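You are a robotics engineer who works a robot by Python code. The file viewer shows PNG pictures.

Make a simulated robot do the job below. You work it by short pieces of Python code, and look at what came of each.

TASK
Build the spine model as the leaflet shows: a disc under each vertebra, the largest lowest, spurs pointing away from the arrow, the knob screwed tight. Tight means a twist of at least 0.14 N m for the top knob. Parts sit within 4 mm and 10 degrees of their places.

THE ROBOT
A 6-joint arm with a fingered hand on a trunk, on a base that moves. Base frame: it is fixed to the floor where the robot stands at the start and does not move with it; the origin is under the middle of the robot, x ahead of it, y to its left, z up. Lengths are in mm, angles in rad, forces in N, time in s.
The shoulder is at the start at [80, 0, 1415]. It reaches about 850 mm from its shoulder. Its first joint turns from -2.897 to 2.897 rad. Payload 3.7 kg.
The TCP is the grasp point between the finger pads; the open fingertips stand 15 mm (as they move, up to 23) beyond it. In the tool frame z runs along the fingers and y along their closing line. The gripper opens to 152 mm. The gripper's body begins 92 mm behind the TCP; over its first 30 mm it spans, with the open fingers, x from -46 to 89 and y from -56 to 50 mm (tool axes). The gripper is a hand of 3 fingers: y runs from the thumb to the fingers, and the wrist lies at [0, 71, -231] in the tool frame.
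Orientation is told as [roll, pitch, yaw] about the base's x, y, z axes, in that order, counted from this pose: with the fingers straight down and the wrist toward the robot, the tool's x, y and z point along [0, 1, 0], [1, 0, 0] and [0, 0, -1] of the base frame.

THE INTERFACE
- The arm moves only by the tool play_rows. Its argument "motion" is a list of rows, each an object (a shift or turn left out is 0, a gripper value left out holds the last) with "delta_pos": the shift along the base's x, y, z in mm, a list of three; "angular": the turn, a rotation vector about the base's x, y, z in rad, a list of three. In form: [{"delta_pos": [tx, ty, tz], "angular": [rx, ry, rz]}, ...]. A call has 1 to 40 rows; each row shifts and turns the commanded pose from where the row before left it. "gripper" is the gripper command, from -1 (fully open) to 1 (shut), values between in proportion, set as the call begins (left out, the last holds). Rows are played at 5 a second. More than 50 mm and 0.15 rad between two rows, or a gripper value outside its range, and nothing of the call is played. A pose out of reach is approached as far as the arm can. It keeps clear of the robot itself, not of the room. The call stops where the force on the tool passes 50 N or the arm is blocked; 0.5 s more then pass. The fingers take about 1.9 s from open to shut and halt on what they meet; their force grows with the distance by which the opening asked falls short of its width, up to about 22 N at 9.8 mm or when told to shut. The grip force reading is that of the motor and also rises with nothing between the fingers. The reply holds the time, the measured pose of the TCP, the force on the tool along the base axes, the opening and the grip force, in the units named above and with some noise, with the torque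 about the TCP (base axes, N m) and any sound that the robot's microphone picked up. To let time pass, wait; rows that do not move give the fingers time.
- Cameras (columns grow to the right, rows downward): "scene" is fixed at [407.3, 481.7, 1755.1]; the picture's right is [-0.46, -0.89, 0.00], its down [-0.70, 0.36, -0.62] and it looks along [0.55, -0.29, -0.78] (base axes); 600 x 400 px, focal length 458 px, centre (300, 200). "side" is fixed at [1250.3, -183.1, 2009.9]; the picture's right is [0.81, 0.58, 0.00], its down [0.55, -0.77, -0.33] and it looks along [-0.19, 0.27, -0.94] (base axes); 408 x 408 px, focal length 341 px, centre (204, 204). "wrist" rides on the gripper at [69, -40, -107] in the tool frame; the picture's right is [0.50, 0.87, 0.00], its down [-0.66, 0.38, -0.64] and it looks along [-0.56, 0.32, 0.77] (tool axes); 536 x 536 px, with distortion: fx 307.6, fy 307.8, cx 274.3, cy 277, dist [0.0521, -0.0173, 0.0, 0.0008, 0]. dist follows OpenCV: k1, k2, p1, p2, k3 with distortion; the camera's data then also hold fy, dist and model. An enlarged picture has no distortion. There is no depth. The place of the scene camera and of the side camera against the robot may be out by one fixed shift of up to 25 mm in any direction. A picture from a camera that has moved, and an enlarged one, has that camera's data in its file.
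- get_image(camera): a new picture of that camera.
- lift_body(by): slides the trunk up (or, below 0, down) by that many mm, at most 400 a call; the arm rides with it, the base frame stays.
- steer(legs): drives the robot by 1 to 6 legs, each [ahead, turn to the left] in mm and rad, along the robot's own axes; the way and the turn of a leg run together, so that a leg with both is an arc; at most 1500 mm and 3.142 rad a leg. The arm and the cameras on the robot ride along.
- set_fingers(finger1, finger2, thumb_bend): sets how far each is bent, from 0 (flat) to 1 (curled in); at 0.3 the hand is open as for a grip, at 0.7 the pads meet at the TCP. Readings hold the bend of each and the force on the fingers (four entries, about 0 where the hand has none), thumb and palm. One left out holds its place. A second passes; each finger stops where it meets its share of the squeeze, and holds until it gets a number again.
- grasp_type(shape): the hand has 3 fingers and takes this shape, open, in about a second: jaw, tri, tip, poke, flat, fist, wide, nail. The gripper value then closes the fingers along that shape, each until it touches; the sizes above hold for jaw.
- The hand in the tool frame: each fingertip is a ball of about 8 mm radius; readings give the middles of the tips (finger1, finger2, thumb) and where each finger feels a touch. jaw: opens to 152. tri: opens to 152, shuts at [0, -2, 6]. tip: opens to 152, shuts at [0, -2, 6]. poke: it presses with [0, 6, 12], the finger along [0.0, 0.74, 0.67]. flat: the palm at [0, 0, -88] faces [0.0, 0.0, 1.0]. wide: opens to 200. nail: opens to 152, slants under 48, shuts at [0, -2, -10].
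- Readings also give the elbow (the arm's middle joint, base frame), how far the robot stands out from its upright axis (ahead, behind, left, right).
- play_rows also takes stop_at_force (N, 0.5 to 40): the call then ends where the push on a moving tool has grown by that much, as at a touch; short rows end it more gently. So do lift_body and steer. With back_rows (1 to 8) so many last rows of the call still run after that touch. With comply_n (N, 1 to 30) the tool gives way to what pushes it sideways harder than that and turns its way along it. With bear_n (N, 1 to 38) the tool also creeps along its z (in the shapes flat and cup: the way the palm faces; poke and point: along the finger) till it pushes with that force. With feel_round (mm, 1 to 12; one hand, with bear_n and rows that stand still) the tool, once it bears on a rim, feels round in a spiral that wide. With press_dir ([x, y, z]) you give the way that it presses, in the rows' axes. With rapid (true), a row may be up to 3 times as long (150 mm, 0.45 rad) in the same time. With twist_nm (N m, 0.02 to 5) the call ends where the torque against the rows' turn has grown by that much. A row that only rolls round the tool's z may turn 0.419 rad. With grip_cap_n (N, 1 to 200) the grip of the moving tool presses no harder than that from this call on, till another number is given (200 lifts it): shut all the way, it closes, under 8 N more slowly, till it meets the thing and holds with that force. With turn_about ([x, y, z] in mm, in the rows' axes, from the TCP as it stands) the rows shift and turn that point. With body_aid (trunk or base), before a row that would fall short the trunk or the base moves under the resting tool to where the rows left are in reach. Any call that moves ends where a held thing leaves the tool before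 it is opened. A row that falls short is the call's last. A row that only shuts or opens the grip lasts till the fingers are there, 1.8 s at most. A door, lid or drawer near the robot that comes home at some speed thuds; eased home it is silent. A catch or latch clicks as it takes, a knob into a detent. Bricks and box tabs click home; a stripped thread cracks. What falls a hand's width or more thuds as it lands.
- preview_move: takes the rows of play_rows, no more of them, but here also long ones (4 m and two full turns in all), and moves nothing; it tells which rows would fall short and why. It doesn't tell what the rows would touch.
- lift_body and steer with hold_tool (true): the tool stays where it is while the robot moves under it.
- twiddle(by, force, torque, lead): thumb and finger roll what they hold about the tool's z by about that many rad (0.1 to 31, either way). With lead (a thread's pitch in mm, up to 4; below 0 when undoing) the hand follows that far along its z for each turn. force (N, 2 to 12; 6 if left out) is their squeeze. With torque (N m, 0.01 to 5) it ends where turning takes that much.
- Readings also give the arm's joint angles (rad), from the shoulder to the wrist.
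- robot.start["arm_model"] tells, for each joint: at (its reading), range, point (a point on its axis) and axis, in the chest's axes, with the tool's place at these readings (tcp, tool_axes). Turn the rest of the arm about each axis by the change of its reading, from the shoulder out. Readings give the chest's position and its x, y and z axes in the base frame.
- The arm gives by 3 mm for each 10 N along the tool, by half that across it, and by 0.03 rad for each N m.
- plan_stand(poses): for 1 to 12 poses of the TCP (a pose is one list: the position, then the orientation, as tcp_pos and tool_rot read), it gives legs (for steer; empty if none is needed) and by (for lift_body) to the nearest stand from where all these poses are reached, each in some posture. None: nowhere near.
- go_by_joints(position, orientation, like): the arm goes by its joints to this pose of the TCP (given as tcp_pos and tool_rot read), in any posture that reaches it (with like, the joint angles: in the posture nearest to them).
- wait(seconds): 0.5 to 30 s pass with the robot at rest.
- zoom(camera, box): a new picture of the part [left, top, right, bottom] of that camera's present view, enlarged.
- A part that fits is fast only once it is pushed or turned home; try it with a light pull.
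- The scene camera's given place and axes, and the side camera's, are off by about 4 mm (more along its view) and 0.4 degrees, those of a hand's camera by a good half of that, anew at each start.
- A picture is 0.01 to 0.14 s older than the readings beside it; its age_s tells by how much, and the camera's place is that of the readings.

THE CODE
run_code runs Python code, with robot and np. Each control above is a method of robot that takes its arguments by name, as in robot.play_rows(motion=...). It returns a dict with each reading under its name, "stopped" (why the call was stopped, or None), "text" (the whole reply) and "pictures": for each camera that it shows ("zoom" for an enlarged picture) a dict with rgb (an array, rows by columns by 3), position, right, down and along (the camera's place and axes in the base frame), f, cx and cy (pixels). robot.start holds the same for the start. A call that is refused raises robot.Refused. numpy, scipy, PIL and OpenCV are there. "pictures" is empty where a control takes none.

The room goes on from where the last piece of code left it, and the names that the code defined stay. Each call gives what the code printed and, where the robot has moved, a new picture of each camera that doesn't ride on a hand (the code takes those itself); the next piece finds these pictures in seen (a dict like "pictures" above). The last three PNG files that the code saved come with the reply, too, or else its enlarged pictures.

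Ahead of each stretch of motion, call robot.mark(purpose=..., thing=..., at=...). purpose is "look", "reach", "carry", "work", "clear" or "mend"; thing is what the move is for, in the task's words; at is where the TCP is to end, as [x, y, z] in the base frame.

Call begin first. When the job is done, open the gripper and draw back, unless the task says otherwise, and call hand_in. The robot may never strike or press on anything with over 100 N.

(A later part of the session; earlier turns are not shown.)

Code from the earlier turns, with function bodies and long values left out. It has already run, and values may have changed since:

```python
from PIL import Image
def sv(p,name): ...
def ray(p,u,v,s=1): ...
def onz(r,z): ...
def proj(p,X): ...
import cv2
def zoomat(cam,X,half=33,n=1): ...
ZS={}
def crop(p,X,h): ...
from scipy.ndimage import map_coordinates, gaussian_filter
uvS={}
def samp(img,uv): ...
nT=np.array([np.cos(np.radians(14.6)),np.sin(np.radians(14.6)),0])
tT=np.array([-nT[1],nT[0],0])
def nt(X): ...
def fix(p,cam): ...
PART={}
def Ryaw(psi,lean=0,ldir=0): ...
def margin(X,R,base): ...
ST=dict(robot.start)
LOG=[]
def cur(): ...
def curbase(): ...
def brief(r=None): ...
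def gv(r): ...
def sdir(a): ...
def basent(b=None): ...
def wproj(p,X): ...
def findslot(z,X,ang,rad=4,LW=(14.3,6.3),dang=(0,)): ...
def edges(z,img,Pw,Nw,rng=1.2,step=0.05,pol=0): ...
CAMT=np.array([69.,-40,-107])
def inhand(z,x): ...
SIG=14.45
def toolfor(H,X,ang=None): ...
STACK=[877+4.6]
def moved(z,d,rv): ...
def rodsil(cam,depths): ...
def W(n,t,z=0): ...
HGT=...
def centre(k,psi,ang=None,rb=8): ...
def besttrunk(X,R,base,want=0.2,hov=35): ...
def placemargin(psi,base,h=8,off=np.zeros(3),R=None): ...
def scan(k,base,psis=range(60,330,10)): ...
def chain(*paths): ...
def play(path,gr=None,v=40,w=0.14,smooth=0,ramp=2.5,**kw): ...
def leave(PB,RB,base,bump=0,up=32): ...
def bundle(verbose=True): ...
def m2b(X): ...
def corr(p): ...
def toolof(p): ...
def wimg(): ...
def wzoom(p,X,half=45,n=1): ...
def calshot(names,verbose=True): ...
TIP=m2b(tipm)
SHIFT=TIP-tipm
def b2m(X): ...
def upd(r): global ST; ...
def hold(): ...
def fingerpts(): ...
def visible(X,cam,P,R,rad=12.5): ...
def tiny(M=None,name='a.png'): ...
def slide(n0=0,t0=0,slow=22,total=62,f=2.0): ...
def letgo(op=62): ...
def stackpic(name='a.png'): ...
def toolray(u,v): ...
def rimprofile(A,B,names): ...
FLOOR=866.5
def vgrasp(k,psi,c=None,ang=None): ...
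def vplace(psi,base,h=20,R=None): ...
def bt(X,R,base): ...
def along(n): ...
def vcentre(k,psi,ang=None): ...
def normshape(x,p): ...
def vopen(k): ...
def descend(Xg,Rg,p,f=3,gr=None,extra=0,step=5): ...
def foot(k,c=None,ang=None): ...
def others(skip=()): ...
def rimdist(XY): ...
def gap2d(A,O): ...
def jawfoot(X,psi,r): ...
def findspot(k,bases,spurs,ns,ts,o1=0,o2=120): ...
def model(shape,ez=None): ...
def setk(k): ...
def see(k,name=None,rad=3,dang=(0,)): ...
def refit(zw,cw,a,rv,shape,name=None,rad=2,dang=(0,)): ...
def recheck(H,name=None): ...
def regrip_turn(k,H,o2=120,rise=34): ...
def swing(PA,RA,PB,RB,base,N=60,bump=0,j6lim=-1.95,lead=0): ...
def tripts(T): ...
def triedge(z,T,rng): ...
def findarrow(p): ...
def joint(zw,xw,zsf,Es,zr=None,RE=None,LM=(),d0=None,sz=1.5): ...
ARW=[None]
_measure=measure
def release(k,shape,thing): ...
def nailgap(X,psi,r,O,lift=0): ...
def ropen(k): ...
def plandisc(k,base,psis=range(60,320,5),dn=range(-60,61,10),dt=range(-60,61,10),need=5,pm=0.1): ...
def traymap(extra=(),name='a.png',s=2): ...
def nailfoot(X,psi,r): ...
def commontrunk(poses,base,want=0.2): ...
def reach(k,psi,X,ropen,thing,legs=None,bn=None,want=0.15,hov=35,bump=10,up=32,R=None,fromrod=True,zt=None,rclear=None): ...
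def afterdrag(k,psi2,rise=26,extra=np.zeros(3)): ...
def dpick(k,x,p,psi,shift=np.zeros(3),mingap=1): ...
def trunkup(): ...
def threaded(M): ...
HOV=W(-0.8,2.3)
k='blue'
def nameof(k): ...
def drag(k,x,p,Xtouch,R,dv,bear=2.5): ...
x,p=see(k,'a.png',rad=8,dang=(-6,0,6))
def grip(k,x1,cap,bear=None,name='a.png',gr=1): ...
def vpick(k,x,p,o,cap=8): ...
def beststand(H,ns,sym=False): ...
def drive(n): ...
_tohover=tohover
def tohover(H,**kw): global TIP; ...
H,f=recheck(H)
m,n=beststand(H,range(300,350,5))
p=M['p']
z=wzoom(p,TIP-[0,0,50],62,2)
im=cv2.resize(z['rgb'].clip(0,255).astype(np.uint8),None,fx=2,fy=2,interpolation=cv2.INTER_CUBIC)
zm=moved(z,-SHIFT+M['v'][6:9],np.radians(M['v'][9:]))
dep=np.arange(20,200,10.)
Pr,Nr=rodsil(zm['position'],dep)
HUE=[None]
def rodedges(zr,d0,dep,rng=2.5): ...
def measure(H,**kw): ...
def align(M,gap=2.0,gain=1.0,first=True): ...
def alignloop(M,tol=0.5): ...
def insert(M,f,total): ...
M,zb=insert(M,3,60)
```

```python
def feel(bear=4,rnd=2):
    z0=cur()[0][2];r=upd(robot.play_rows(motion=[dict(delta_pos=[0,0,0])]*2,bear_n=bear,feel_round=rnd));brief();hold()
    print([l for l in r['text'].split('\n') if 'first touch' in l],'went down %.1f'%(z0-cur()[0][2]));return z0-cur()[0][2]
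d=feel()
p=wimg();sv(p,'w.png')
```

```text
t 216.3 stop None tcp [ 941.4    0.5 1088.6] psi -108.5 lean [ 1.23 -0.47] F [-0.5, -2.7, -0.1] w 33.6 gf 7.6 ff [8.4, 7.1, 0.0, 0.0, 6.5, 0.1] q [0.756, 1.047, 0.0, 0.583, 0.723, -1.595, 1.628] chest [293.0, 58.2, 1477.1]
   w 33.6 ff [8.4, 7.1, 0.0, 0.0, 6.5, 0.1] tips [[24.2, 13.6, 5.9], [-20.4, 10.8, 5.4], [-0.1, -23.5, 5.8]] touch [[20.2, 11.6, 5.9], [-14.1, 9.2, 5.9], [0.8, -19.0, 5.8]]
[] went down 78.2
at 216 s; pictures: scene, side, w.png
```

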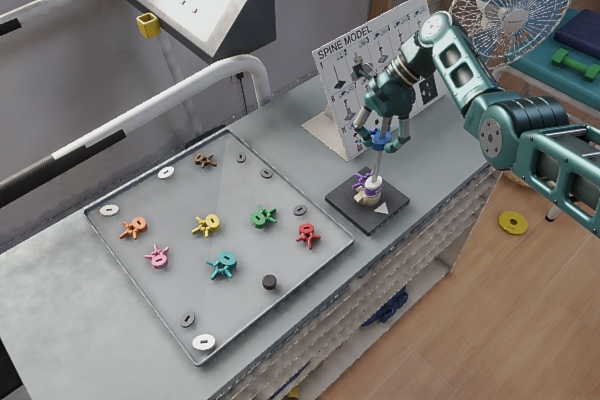

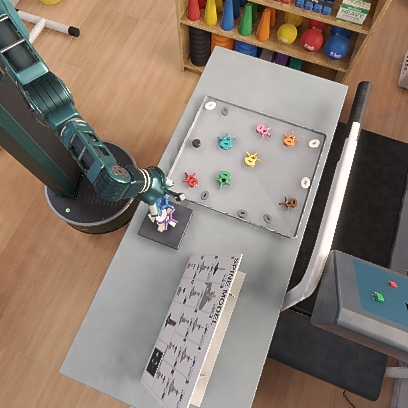

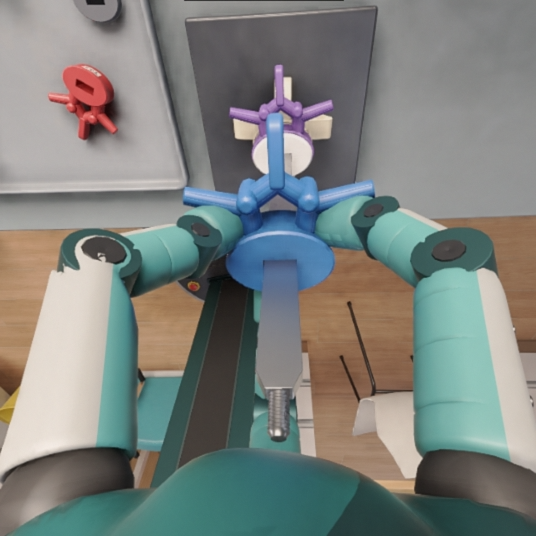

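```python
release('blue','nail','blue vertebra');z2=stackpic()
for n in(300,350):
    print(n);plandisc('W5',along(n)[1],dn=range(0,71,10),dt=range(-110,1,10),pm=0.12)
    print('teal',bt(vgrasp('teal',0),Ryaw(PART['teal']['ang']+120),along(n)[1]),vplace(134.45,along(n)[1]))
O=others(['W5']);c0=m2b(PART['W5']['c']);print([(ps,round(float(nailgap(c0,ps,12,O,8)),1)) for ps in range(120,240,10)])
```

```text
t 217.2 stop None tcp [ 941.8    2.9 1087.6] psi -108.3 lean [ 1.41 -0.47] F [1.0, 0.5, -0.2] w 140.5 gf 0.0 ff [0.1, 0.0, 0.0, 0.0, 0.0, 0.0] q [0.754, 1.047, 0.0, 0.583, 0.724, -1.595, 1.628] chest [294.8, 59.9, 1477.4]
  >> heard: thud
300
  W5 pick psi 165A drag(30,-40) at psi 185  margin 0.41@1206 gap 5.5 | place 203B 0.39
  W5 pick psi 170A drag(30,-40) at psi 190  margin 0.39@1236 gap 7.8 | place 208B 0.42
  W5 pick psi 175A drag(30,-30) at psi 185  margin 0.45@1236 gap 5.4 | place 213B 0.40
  W5 pick psi 180A drag(30,-30) at psi 190  margin 0.41@1266 gap 7.2 | place 218B 0.38
  W5 pick psi 185A drag(20,-30) at psi 185  margin 0.51@1266 gap 7.7 | place 223B 0.35
  W5 pick psi 190A drag(20,-30) at psi 190  margin 0.45@1296 gap 7.5 | place 228B 0.32
  W5 pick psi 195A drag(10,-40) at psi 195  margin 0.36@1326 gap 6.0 | place 233B 0.30
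  W5 pick psi 200A drag(20,-40) at psi 200  margin 0.29@1356 gap 9.0 | place 238B 0.27
  W5 pick psi 205A drag(30,-40) at psi 205  margin 0.17@1356 gap 6.0 | place 243B 0.22
  W5 pick psi 210A drag(20,-50) at psi 210  margin 0.07@1416 gap 7.6 | place 248B 0.17
  W5 pick psi 285B drag(30,-40) at psi 305  margin 0.17@1236 gap 5.5 | place 143A 0.29
  W5 pick psi 290B drag(30,-40) at psi 310  margin 0.14@1206 gap 7.8 | place 148A 0.21
  W5 pick psi 295B drag(30,-30) at psi 305  margin 0.15@1206 gap 5.4 | place 153A 0.13
teal (np.float64(0.17922519633247133), np.int64(1156)) 0.3997948204965909
350
  W5 pick psi 165A drag(30,-40) at psi 185  margin 0.55@1326 gap 5.5 | place 203B 0.30
  W5 pick psi 170A drag(30,-40) at psi 190  margin 0.47@1356 gap 7.8 | place 208B 0.28
  W5 pick psi 175A drag(30,-30) at psi 185  margin 0.55@1326 gap 5.4 | place 213B 0.26
  W5 pick psi 180A drag(30,-30) at psi 190  margin 0.50@1356 gap 7.2 | place 218B 0.23
  W5 pick psi 185A drag(20,-30) at psi 185  margin 0.60@1356 gap 7.7 | place 223B 0.20
  W5 pick psi 190A drag(20,-30) at psi 190  margin 0.50@1386 gap 7.5 | place 228B 0.17
  W5 pick psi 195A drag(10,-40) at psi 195  margin 0.44@1416 gap 6.0 | place 233B 0.14
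  W5 pick psi 285B drag(30,-40) at psi 305  margin 0.25@1326 gap 5.5 | place 143A 0.21
  W5 pick psi 290B drag(30,-40) at psi 310  margin 0.21@1326 gap 7.8 | place 148A 0.14
teal (np.float64(0.4638398883179695), np.int64(1256)) 0.2830055516171608
[(120, 2.9), (130, 2.3), (140, 2.3), (150, 3.0), (160, 3.8), (170, 3.8), (180, 4.5), (190, 5.9), (200, 7.8), (210, 8.6), (220, 6.1), (230, 4.2)]
at 217 s; pictures: scene, side, a.png
```

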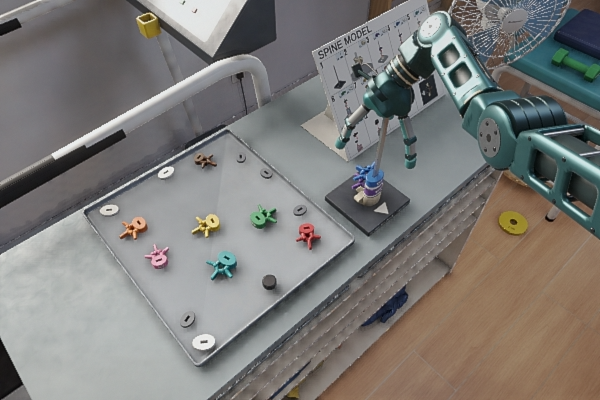

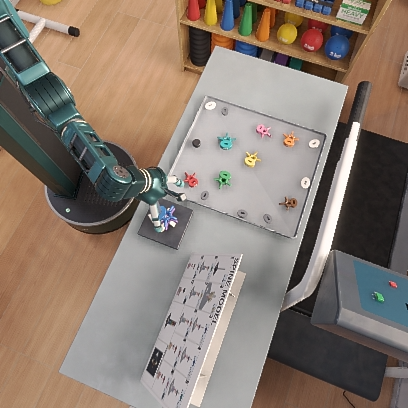

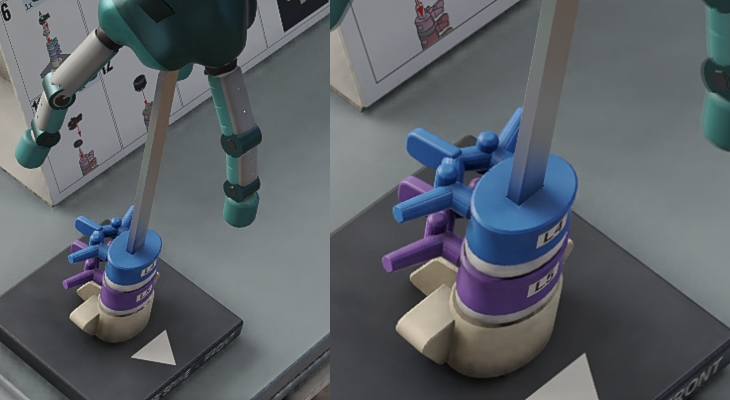

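```python
k='W5';setk(k);a0=PART[k]['ang'];b=curbase();psi1,psie,psi2=242,300,245;dv=46*nT-92*tT
for s in np.linspace(0,1,6):
    ps=psi1+(psie-psi1)*s;F=foot(k,c0+dv*s,a0+ps-psi1)
    print(round(ps),'fingers %.1f disc-rim %.1f others %.1f'%(nailgap(c0+dv*s,ps,12,O,8),(rimdist(F[:,:2])-F[:,2]).min(),gap2d(F,O)))
for f in(0.85,0.92,1):
    off,_=centre(k,psi2,a0+45);print('pick gap',nailgap(c0+dv*f+off,psi2,32,O))
print([round(float(placemargin(psi2-(a0+tw)+SIG,b,h=-14)[0]),2) for tw in(20,30,45,58)])
Xd=np.r_[(c0+2*nT-1.5*tT)[:2],872.]
m,zt=commontrunk([(Xd,psi1),(Xd+[0,0,30],psi1),(Xd+dv,psie),(Xd+dv+[0,0,26],psie),(Xd+dv-[0,0,10],psi2)],b,0.13);print(m,zt)
assert m>0.08
reach(k,psi1,Xd,12,'white disc',zt=zt,hov=30)
x,p=see(k,'b.png')
```

```text
242 fingers 2.8 disc-rim 13.4 others 30.8
254 fingers 11.4 disc-rim 23.9 others 23.8
265 fingers 21.0 disc-rim 34.0 others 22.8
277 fingers 29.5 disc-rim 43.8 others 28.2
288 fingers 22.6 disc-rim 52.9 others 38.2
300 fingers 9.5 disc-rim 61.3 others 17.6
pick gap 2.617353953364489
pick gap 2.125273476716398
pick gap 1.7521228601579608
[-0.01, 0.11, 0.27, 0.34]
0.1278802726441568 1166
margin min 0.093 end 0.164, max joint step 0.05, max lean 1.5, zmin 1088 q end [-0.21  0.92  1.36  0.26 -1.62  2.84]
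0 10 {'rod': 17, 'leaf': 236, 'rail': 419, 'floor': 312, 'stack': 200}
t 221.5 stop None tcp [ 800.8  477.7 1212.7] psi -117.9 lean [-0.03 -0.31] F [-0.3, 0.7, -0.7] w 8.9 gf 0.1 ff [0.0, 0.1, 0.1, 0.0, 0.0, 0.0] q [-0.213, 0.92, 0.0, 1.365, 0.255, -1.625, 2.833] chest [293.5, 60.7, 1475.6]
t 225.7 stop None tcp [800.1 479.3 904.7] psi -117.9 lean [-0.03 -0.31] F [0.3, -0.4, 0.3] w 8.9 gf 0.1 ff [0.0, 0.0, 0.0, 0.0, 0.1, 0.0] q [-0.213, 0.922, 0.0, 1.367, 0.257, -1.627, 2.833] chest [293.6, 59.8, 1167.7]
hover error [-0.57 -0.38  2.7 ] base [299.19 -16.14  26.48] margin 0.18
W5 seen [ 1.17 -0.23  0.  ] ang 0.6 shape [21.78 15.29 14.56  6.53] score 25 fit 0.98
at 226 s; pictures: scene, side, b.png
```

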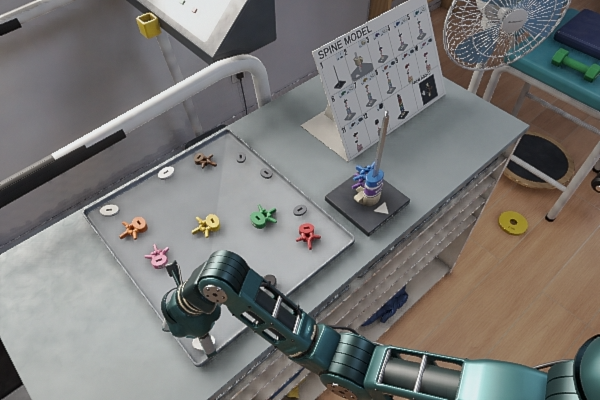

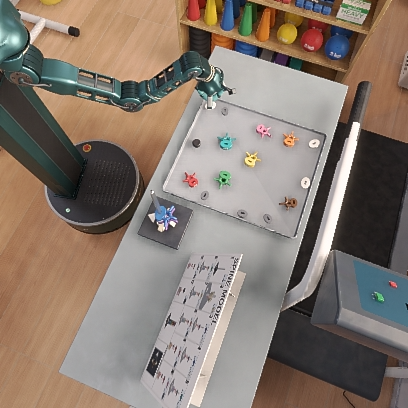

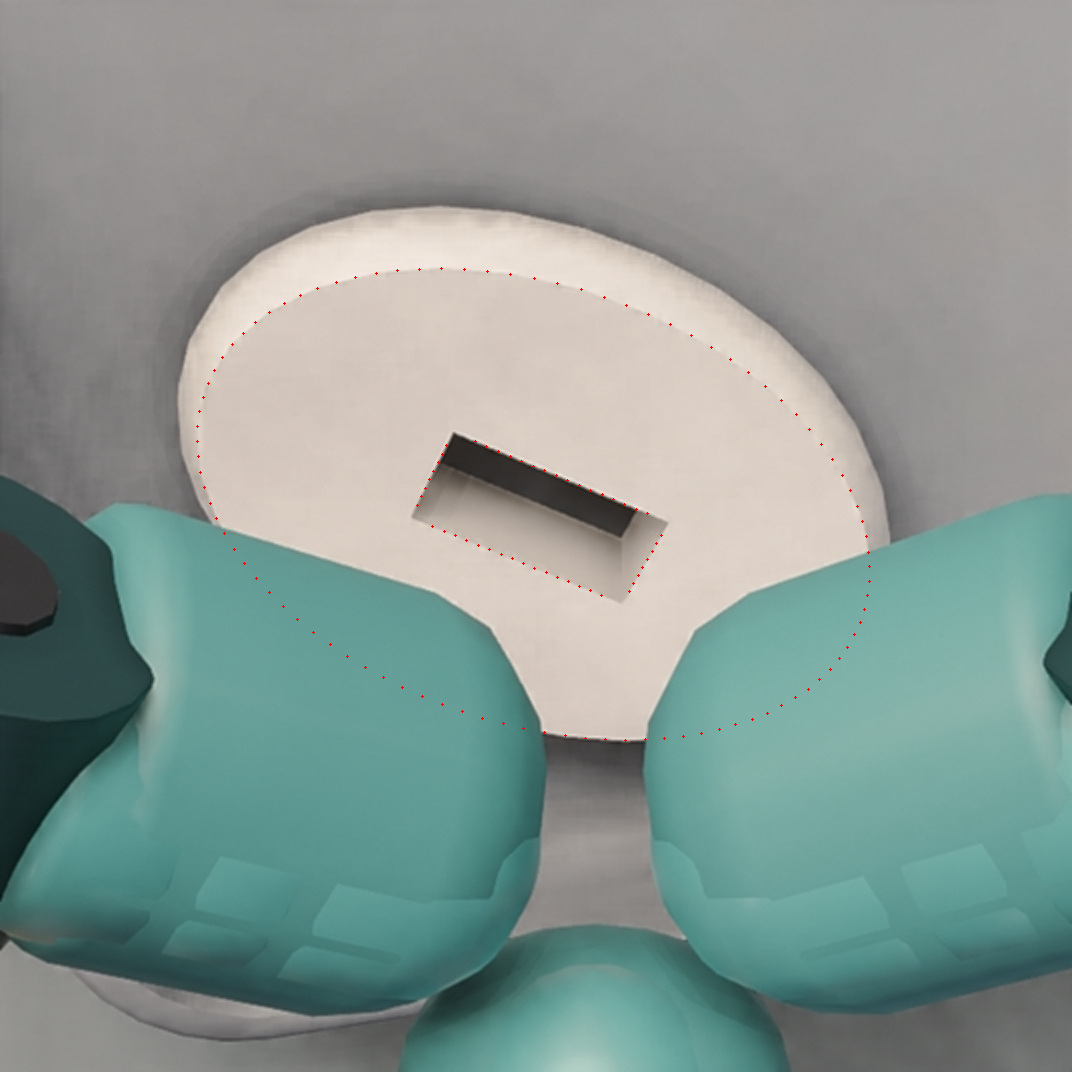

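```python
off,_=centre(k,psi2,a0+50)
res=sorted(((round(float(nailgap(c0+i*nT+j*tT+off,psi2,32,O)),1),i,j) for i in range(26,70,4) for j in range(-110,-30,4)),reverse=True);print(res[:8])
good=[r_ for r_ in res if r_[0]>=res[0][0]-1.5];g_,i,j=min(good,key=lambda r_:np.hypot(r_[1],r_[2]));print(g_,i,j)
dv=(i*nT+j*tT);dv=dv*(1+6/np.linalg.norm(dv))
def drag(k,x,p,Xtouch,R,dv,bear=3,twist=0):
    r=descend(Xtouch,R,p,f=2,extra=5,step=4);hold();assert r['stopped'] and abs(cur()[0][2]-Xtouch[2])<3.5
    P0=cur()[0];robot.mark(purpose='work',thing=nameof(k)+' (slide it clear of the rim)',at=np.round(P0+dv).tolist())
    n=max(int(np.ceil(np.linalg.norm(dv)/8)),int(abs(twist)/5))+1;w=np.r_[0,0.15,.6,np.ones(n-2),.5];w/=w.sum()
    r=upd(robot.play_rows(motion=[dict(delta_pos=(dv*f).tolist(),angular=[0,0,float(np.radians(twist)*f)]) for f in w],bear_n=bear));brief();hold();d=(cur()[0]-P0)*[1,1,0];print('hand went',nt(d))
    PART[k]['c']=np.r_[b2m(x[:3]+d*(1-5/np.linalg.norm(d)))[:2],PART[k]['c'][2]];PART[k]['ang']=x[3]+twist
for s in np.linspace(0,1,5):print(round(float(nailgap(c0+dv*s,psi1+55*s,12,O,8)),1),round(float(gap2d(foot(k,c0+dv*s,a0+55*s),O)),1),end=' | ')
drag(k,x,p,np.r_[(x[:3]+1*nT-1*tT)[:2],872],Ryaw(psi1),dv,twist=55)
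afterdrag(k,psi2)
x,p=see(k,'a.png',rad=12,dang=range(-40,11,8));sv(p,'w.png')
```

```text
[(14.5, 42, -110), (12.0, 42, -106), (11.8, 46, -110), (11.8, 38, -98), (11.8, 38, -102), (11.8, 38, -106), (11.8, 38, -110), (9.9, 38, -94)]
14.5 42 -110
2.8 30.8 | 13.3 25.1 | 25.0 33.1 | 10.2 32.8 | -13.1 10.5 | t 228.2 stop stopped in row 9: the force on the tool changed by as much as was asked; the commanded pose now lies on the row's line, as far along as the tool got tcp [798.5 480.6 872.6] psi -117.9 lean [-0.11 -0.2 ] F [0.0, 0.3, 1.2] w 9.0 gf 0.0 ff [0.1, 0.3, 0.0, 0.0, 0.0, 0.1] q [-0.218, 0.873, 0.0, 1.337, 0.253, -1.552, 2.817] chest [293.6, 59.7, 1167.7]
   w 9.0 ff [0.1, 0.3, 0.0, 0.0, 0.0, 0.1] tips [[10.9, 6.0, -10.1], [-11.7, 6.2, -9.9], [0.0, -11.7, -10.4]] touch [None, [-30.1, 17.2, -6.1], None]
t 232.3 stop None tcp [870.1 380.3 871.2] psi -63.3 lean [0.33 0.1 ] F [-1.0, 0.3, 2.9] w 8.3 gf 0.0 ff [0.1, 1.2, 0.1, 0.1, 2.3, 0.1] q [0.072, 1.121, 0.0, 0.778, 0.74, -1.868, 1.731] chest [293.4, 59.5, 1167.8]
   w 8.3 ff [0.1, 1.2, 0.1, 0.1, 2.3, 0.1] tips [[10.9, 6.0, -10.1], [-11.7, 6.2, -9.9], [0.0, -11.7, -10.4]] touch [None, [-11.4, 1.3, -1.8], [-4.1, -8.4, -1.6]]
hand went [  44.01 -115.11   -0.  ]
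margin min 0.111 end 0.357, max joint step 0.02, max lean 0.2, zmin 875 q end [ 0.03  0.94  1.29  0.43 -1.65  2.61]
t 235.2 stop None tcp [872.6 379.4 897.2] psi -114.6 lean [0.05 0.1 ] F [-0.2, 0.2, 0.0] w 49.0 gf 0.0 ff [0.1, 0.1, 0.0, 0.0, 0.0, 0.0] q [0.031, 0.948, 0.0, 1.278, 0.435, -1.653, 2.599] chest [293.6, 59.9, 1167.8]
W5 seen [ 1.62 -3.55  0.  ] ang -38.7 shape [22.12 15.46 13.97  6.15] score 8 fit 0.62
at 235 s; pictures: scene, side, a.png, w.png
```

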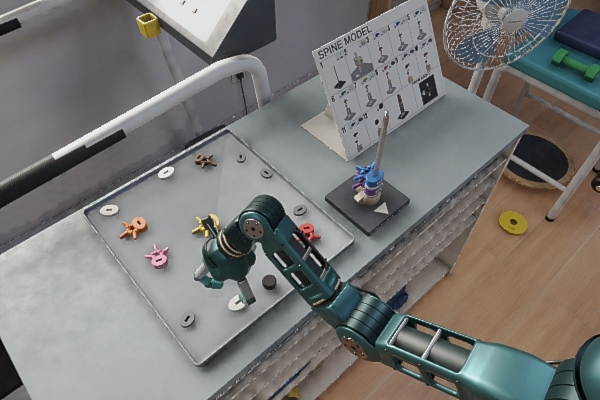

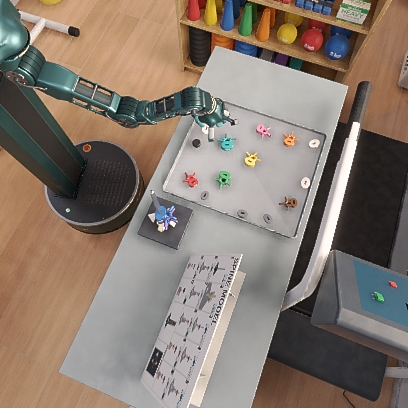

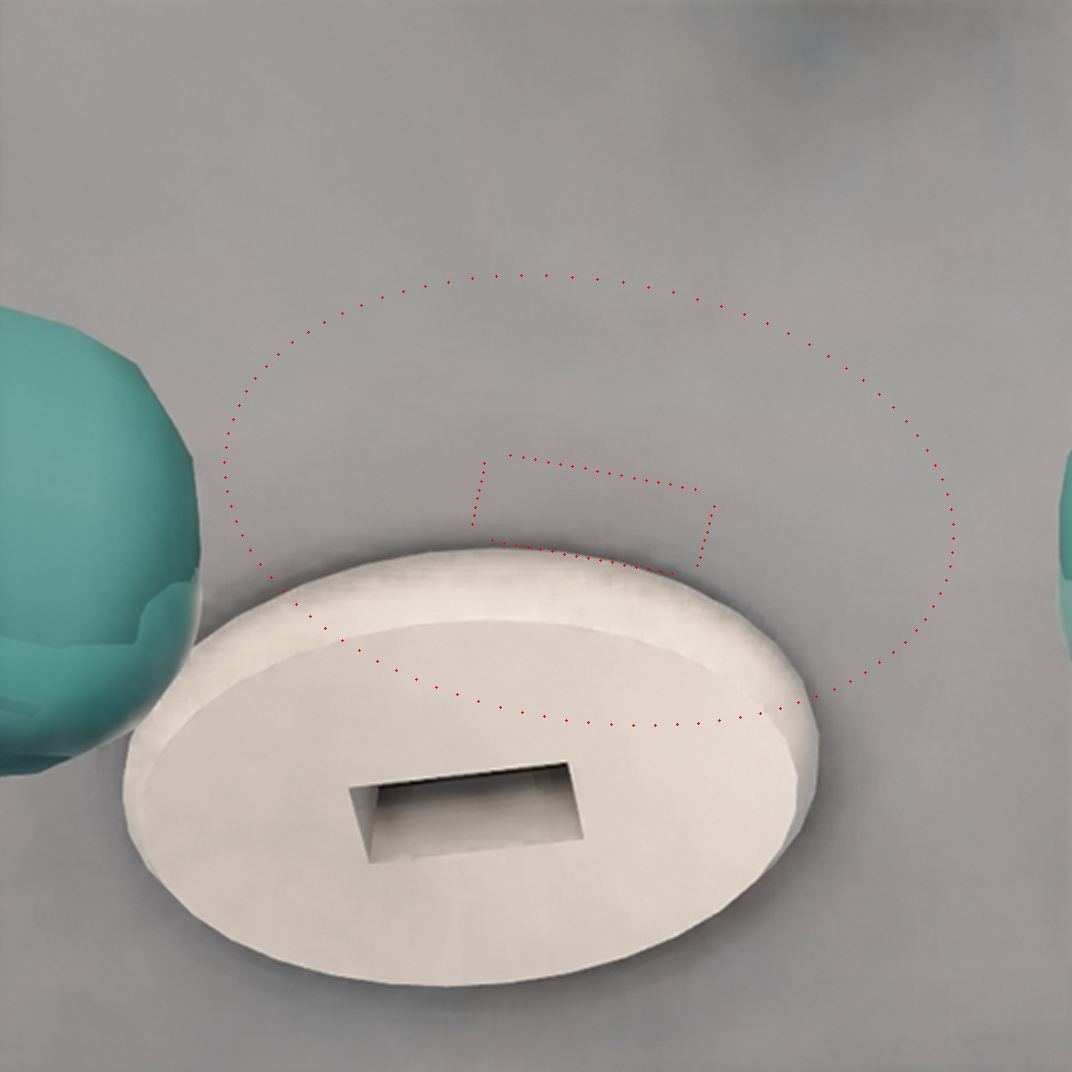

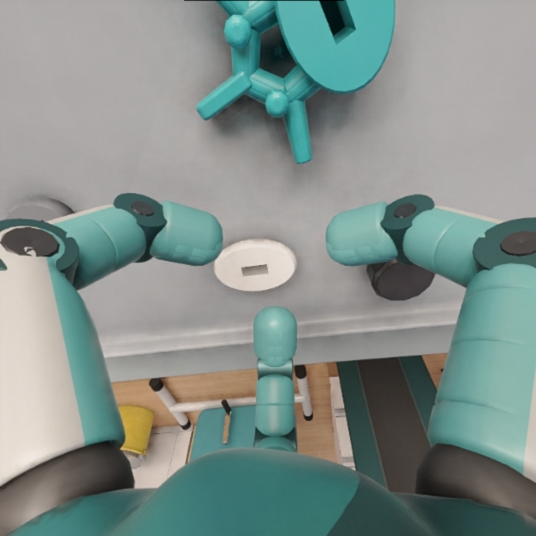

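```python
def locate(k,rad=4,dang=(-10,0,10),cams=('scene','side'),store=False):
    """where a part lies, from the fixed cameras"""
    out=[]
    for cam in cams:
        z=fix(zoomat(cam,PART[k]['c'],33 if cam=='scene' else 34,2),cam);c,a,s=findslot(z,PART[k]['c'],PART[k]['ang'],rad=rad,dang=dang);out.append((s,c,a))
        print(k,cam,'moved',(c-PART[k]['c'])[:2],'turned %.1f score %.0f'%(a-PART[k]['ang'],s))
    s,c,a=max(out,key=lambda o:o[0])
    if store and s>18:PART[k]['c']=c;PART[k]['ang']=a
    return s
locate('teal');locate('D1')
p=wimg();o,d=ray(p,255,269);X=onz((o,d),m2b(PART[k]['c'])[2]);PART[k]['c']=np.r_[b2m(X)[:2],PART[k]['c'][2]];PART[k]['ang']=10
x,p=see(k,'a.png',rad=4,dang=range(-24,25,8));print(nt(b2m(x[:3])),x[3])
z=zoomat('scene',PART['knob']['c'],33,1);print(onz(ray(fix(z,'scene'),*uvS['knob']),879.45));Image.fromarray(np.hstack([crop(z,PART['knob']['c'],90),crop(ZS['knob'],PART['knob']['c'],90)]).astype(np.uint8)).save('b.png')
```

```text
teal scene moved [ 4.57 -0.46] turned -14.3 score 3
teal side moved [ 5.22 -0.85] turned 6.5 score 17
D1 scene moved [ 0.11 -0.08] turned 0.3 score 27
D1 side moved [-6.38 -3.07] turned -17.0 score 9
W5 seen [-1.    0.02  0.  ] ang 3.7 shape [21.84 15.29 14.58  6.53] score 25 fit 0.99
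[919.25 174.56 867.91] 13.73845949746426
[855.94 320.68 879.45]
at 235 s; pictures: a.png, b.png
```

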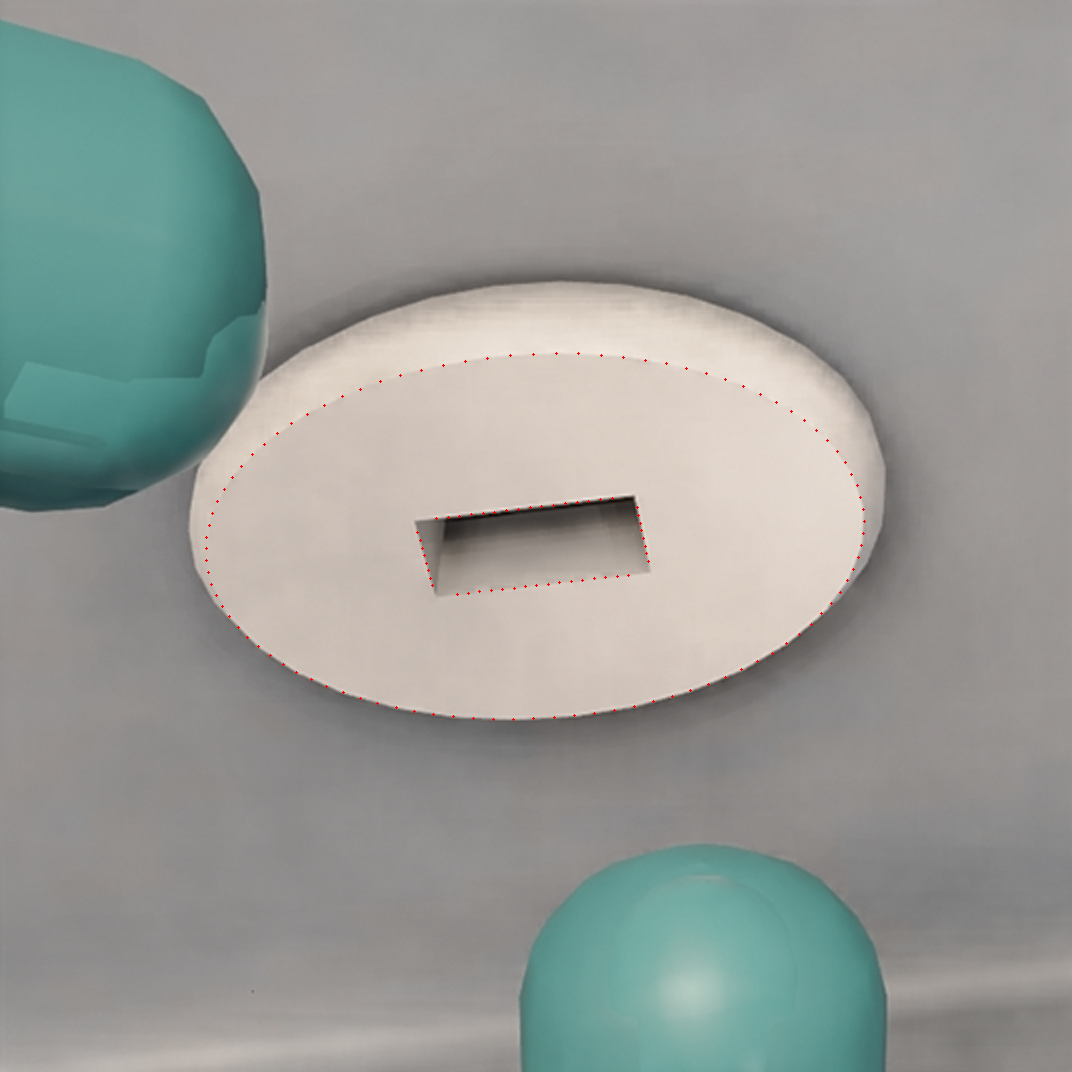

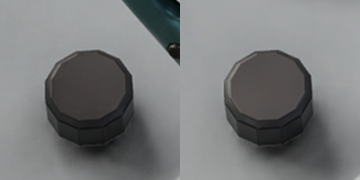

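```python
import inspect
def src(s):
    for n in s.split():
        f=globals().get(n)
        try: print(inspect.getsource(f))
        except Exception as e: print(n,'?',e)
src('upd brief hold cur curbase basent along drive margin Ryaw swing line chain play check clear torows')
```

```text
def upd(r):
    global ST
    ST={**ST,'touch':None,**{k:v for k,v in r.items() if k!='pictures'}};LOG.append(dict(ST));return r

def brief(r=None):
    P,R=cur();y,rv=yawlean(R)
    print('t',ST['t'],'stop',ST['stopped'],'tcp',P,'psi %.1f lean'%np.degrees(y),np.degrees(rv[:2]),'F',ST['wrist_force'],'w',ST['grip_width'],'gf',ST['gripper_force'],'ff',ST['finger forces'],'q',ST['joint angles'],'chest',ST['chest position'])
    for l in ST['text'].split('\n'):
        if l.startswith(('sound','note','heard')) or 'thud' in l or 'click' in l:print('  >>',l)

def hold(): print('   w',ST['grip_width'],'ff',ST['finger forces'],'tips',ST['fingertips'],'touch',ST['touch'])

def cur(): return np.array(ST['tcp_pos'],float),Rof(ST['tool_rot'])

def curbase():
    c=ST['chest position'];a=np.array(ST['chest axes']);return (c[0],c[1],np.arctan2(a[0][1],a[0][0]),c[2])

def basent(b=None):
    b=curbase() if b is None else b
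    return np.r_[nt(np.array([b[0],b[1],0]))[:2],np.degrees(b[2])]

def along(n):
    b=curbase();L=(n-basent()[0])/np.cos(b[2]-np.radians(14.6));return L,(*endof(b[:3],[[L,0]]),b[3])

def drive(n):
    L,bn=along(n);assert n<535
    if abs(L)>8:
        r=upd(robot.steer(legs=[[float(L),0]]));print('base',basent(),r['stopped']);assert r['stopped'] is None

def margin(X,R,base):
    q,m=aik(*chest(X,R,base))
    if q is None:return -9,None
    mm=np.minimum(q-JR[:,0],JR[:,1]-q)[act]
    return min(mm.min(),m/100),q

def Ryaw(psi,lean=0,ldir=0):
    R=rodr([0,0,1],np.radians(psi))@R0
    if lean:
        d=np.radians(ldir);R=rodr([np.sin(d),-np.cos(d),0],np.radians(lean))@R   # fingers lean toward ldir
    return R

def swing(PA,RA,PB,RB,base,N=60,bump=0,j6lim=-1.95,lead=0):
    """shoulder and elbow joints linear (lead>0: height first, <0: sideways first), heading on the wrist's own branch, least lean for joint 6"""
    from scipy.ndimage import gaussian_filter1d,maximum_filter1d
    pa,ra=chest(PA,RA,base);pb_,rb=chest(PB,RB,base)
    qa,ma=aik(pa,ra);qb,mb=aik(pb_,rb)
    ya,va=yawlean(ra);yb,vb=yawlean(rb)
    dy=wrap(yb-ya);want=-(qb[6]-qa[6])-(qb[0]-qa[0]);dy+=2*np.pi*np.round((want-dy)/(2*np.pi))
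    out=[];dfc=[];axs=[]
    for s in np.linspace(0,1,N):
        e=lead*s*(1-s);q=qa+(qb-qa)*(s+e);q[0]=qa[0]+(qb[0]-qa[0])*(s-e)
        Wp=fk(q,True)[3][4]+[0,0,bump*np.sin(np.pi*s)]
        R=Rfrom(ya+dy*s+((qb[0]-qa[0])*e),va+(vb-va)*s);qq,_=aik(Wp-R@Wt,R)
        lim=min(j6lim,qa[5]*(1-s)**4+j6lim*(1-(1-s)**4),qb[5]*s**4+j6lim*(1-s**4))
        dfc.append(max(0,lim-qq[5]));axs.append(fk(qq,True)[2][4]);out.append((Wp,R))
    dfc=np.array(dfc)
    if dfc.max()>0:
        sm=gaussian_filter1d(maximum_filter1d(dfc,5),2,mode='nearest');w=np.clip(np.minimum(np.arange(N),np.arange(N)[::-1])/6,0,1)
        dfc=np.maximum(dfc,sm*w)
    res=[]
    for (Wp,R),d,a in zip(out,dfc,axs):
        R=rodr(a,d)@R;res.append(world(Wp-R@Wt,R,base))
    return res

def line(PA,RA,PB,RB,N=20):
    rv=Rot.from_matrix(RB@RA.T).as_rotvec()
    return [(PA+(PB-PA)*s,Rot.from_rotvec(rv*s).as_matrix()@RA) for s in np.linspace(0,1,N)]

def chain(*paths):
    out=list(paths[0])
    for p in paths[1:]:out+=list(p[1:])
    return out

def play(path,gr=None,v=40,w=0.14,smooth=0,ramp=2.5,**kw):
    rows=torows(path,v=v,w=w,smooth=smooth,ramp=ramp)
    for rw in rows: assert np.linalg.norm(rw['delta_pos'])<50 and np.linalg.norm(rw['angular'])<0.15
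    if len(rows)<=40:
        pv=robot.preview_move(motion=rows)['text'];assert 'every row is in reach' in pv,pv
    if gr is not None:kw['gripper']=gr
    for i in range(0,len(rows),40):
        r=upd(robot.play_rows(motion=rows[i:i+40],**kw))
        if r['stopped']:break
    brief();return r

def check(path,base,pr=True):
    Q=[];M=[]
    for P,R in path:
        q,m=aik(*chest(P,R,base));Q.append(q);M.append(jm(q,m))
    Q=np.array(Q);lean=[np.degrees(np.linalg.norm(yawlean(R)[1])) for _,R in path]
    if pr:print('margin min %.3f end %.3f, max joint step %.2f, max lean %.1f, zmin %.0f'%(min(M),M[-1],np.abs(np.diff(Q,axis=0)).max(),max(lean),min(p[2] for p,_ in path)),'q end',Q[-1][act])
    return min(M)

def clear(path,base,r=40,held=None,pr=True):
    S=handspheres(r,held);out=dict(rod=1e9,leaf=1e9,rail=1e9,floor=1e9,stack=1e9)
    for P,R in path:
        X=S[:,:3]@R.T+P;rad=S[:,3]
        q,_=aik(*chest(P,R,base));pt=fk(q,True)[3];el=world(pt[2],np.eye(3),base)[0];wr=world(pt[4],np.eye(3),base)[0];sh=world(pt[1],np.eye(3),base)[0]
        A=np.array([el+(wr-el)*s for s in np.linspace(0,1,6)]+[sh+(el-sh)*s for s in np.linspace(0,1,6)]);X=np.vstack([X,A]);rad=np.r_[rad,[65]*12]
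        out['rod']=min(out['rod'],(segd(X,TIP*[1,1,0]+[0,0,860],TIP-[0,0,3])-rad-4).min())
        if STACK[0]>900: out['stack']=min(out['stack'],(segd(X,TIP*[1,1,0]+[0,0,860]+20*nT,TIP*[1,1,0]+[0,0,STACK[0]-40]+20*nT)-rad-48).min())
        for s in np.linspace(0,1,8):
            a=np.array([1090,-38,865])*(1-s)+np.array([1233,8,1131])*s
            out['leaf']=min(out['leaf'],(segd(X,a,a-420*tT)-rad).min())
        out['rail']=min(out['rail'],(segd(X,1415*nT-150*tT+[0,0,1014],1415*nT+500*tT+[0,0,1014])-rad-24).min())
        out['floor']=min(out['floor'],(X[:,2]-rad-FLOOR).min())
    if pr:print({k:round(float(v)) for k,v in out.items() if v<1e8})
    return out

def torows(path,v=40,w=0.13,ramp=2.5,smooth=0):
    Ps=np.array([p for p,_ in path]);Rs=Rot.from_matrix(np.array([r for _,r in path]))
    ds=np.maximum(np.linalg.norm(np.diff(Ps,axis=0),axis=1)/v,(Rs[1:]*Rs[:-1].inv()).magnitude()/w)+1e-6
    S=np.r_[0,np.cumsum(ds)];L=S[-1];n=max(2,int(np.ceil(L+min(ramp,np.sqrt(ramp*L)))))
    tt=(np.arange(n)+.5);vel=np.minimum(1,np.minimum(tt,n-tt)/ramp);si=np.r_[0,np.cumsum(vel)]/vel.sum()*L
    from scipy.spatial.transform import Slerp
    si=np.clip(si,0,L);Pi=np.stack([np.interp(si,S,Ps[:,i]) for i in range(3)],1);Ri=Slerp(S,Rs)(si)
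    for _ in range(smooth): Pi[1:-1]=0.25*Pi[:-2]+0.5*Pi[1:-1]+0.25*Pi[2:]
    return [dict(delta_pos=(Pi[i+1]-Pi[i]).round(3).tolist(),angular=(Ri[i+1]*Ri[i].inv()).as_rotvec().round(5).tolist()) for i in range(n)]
at 235 s; pictures: none, as the robot has not moved
```

```python
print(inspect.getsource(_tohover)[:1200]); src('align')
x,p=see('W5','a.png');print(nt(b2m(x[:3])),x[3])
PART['W5']['c']=np.r_[b2m(x[:3])[:2],PART['W5']['c'][2]];PART['W5']['ang']=x[3]
locate('teal',rad=9,dang=(-12,-8,-4,0,4,8,12))
b=curbase()
for psi in range(225,330,5):
    off,rg=centre('W5',psi);Xg=np.r_[(x[:3]+off)[:2],864.]
    pl=[(psi-x[3]+SIG+o)%360 for o in(0,180)]
    print(psi,'rg %.1f'%rg,'gap32 %.1f gap30 %.1f'%(nailgap(Xg,psi,32,others(['W5'])),nailgap(Xg,psi,30,others(['W5']))),'m %.2f'%margin(Xg,Ryaw(psi),b)[0],[(round(a),round(placemargin(a,b,h=-14)[0],2)) for a in pl])
Image.fromarray(p['rgb'].astype(np.uint8)).save('b.png')
```

```text
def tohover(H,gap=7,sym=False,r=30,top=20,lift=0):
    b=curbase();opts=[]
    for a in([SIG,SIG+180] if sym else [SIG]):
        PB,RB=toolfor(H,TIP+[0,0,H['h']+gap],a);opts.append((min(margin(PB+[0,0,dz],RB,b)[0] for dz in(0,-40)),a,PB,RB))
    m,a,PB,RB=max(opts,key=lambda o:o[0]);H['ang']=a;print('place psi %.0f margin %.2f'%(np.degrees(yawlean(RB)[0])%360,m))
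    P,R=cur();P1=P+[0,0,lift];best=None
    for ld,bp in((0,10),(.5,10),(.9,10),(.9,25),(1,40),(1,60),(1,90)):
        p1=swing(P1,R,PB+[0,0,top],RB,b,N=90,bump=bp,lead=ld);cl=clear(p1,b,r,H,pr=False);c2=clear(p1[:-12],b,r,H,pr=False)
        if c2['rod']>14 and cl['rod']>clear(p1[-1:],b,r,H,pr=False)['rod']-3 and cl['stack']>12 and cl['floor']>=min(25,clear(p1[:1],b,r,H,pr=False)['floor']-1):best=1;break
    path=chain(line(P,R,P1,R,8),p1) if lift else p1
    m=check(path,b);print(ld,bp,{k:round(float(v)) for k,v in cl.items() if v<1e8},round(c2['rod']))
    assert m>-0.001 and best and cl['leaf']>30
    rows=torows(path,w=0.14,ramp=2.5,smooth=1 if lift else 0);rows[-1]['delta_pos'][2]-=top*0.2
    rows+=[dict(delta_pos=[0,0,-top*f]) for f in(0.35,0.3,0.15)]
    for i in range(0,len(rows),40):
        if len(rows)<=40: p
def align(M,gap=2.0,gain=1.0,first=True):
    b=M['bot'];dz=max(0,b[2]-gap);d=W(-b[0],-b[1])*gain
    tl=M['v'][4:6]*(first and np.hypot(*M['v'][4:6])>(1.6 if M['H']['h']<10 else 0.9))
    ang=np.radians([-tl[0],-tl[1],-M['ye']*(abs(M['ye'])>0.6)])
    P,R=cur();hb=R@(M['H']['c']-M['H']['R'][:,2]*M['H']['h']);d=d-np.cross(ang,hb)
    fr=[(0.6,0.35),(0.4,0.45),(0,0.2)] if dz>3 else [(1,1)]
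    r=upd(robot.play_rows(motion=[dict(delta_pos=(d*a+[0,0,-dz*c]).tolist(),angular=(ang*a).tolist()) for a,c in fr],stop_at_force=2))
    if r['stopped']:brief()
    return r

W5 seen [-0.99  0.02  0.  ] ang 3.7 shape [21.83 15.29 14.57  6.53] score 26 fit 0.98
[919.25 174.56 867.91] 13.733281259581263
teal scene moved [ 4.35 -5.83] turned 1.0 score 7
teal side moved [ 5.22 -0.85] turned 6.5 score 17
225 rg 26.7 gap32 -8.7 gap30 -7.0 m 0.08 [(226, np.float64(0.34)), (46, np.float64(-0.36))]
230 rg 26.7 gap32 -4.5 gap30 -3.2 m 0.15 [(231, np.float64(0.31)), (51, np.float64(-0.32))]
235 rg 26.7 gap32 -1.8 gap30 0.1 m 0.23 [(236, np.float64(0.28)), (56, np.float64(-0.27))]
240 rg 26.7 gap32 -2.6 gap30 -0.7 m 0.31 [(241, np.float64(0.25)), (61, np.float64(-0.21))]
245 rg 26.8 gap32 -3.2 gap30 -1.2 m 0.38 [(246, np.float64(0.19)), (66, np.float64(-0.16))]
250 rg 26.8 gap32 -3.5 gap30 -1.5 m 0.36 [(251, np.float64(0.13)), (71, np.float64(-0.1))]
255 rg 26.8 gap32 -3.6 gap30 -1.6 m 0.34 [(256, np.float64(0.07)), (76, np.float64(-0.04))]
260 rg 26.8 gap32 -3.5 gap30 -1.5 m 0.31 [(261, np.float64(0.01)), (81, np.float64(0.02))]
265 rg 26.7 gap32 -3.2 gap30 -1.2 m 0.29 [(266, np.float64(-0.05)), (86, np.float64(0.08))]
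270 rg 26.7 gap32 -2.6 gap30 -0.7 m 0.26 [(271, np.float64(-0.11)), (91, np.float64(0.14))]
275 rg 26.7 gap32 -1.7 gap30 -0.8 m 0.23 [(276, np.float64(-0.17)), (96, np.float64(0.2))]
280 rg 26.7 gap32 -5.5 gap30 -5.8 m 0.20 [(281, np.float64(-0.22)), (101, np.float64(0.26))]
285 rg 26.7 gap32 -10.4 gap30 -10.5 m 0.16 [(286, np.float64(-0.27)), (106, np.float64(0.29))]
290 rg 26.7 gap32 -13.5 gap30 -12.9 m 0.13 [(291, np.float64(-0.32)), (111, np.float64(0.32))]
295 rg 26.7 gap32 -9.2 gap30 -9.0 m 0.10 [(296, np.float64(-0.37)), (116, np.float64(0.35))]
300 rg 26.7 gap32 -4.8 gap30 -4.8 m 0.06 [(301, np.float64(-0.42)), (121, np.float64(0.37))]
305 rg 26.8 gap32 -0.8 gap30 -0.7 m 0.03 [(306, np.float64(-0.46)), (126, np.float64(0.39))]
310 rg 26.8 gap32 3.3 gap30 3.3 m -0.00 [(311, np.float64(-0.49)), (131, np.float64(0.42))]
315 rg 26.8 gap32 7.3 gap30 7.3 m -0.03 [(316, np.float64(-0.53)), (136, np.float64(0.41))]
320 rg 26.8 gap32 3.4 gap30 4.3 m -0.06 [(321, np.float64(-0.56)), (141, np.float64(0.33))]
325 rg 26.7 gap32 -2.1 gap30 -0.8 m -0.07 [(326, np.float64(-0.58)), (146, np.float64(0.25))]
at 235 s; pictures: a.png, b.png
```

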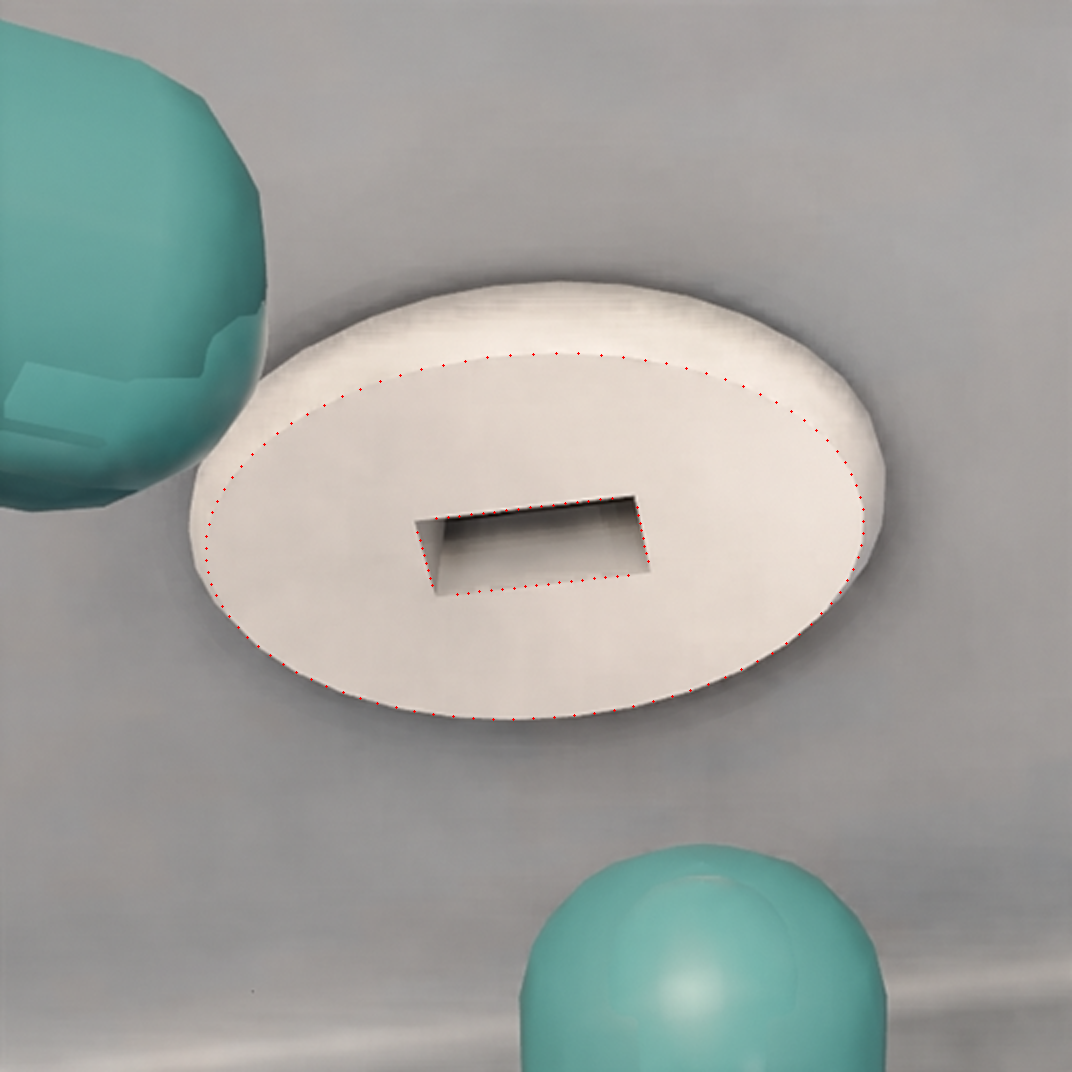

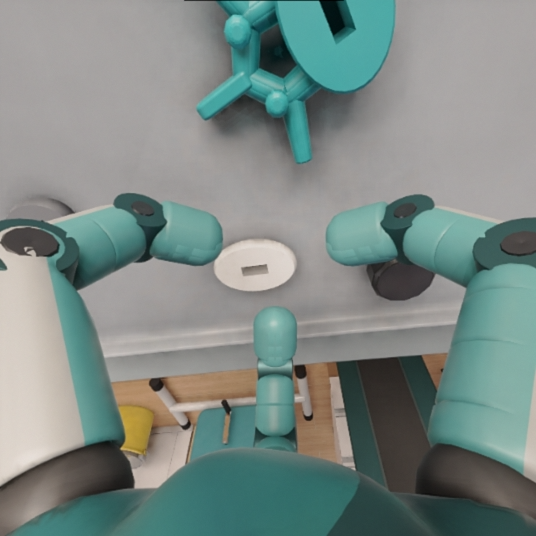

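```python
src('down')
def dpick(k,x,p,psi,shift=np.zeros(3),mingap=1,ro=None):
    PART[k]['c']=np.r_[b2m(x[:3])[:2],PART[k]['c'][2]];PART[k]['ang']=x[3]
    off,rg=centre(k,psi);Xg=np.r_[(x[:3]+off+shift)[:2],864.];g=nailgap(Xg,psi,ro or ropen(k),others([k]));m=margin(Xg,Ryaw(psi),curbase())[0];print('gap %.1f margin %.2f'%(g,m));assert g>mingap and m>0.015
    r=descend(Xg,Ryaw(psi),p,f=2.5,extra=6,step=4.5,gr=None if ro is None else gv(ro));hold();assert r['stopped'] and cur()[0][2]<867.5,'not on the tray'
    x1,p=see(k,rad=3);x1=normshape(x1,p)
    H=grip(k,x1,5,bear=3)
    robot.mark(purpose='carry',thing=('white' if k[0]=='W' else 'dark')+' disc',at=np.round(TIP-[0,0,25]).tolist())
    r=upd(robot.play_rows(motion=[dict(delta_pos=[0,0,v]) for v in(5,8,10,8)]));hold()
    H,f=recheck(H,'a.png');assert f>0.8 and max(ST['finger forces'])>1.5
    return H
for psi in(236,238,240,242):
    off,rg=centre('W5',psi);Xg=np.r_[(x[:3]+off+W(1,0))[:2],864.];print(psi,nailgap(Xg,psi,29.6,others(['W5'])))
print(ST['fingertips'],ST['grip_width'])
robot.mark(purpose='reach',thing='white disc',at=np.round(Xg).tolist())
H=dpick('W5',x,p,238,shift=W(1,0),mingap=0.5,ro=29.6)
```

```text
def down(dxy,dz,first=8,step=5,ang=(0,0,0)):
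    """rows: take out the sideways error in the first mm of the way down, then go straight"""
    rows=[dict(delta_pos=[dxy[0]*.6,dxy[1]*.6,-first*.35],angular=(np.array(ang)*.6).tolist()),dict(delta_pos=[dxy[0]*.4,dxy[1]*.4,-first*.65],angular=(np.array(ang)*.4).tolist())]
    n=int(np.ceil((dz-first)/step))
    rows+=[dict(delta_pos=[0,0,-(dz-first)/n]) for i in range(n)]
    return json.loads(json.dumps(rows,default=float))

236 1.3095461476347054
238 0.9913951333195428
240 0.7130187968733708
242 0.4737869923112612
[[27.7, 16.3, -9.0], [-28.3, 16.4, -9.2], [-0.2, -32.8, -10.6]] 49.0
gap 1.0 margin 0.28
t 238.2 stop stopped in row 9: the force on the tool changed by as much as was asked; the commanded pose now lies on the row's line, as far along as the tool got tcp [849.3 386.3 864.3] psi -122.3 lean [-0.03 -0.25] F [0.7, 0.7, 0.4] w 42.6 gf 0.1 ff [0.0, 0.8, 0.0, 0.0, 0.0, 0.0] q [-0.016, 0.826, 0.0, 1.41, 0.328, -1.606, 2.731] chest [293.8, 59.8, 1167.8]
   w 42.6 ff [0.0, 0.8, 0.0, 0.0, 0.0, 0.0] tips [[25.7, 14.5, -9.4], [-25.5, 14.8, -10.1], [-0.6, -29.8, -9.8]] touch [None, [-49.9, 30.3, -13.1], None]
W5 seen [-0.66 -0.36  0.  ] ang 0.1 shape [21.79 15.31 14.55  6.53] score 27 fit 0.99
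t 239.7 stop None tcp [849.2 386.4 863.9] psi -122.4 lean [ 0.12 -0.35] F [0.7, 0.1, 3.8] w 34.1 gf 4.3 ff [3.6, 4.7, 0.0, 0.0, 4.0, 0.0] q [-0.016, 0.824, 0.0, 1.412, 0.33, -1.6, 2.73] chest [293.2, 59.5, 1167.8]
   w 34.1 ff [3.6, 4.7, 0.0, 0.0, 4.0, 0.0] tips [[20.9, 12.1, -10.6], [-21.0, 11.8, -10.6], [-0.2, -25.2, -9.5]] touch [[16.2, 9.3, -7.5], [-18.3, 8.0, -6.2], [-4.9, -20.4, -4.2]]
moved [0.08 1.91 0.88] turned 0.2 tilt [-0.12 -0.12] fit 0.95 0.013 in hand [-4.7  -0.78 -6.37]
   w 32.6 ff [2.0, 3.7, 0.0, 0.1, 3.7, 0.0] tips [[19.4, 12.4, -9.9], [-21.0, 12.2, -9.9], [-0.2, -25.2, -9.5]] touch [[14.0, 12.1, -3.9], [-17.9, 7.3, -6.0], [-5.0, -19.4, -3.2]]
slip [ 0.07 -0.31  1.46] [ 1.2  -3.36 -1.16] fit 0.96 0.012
at 241 s; pictures: scene, side, a.png
```

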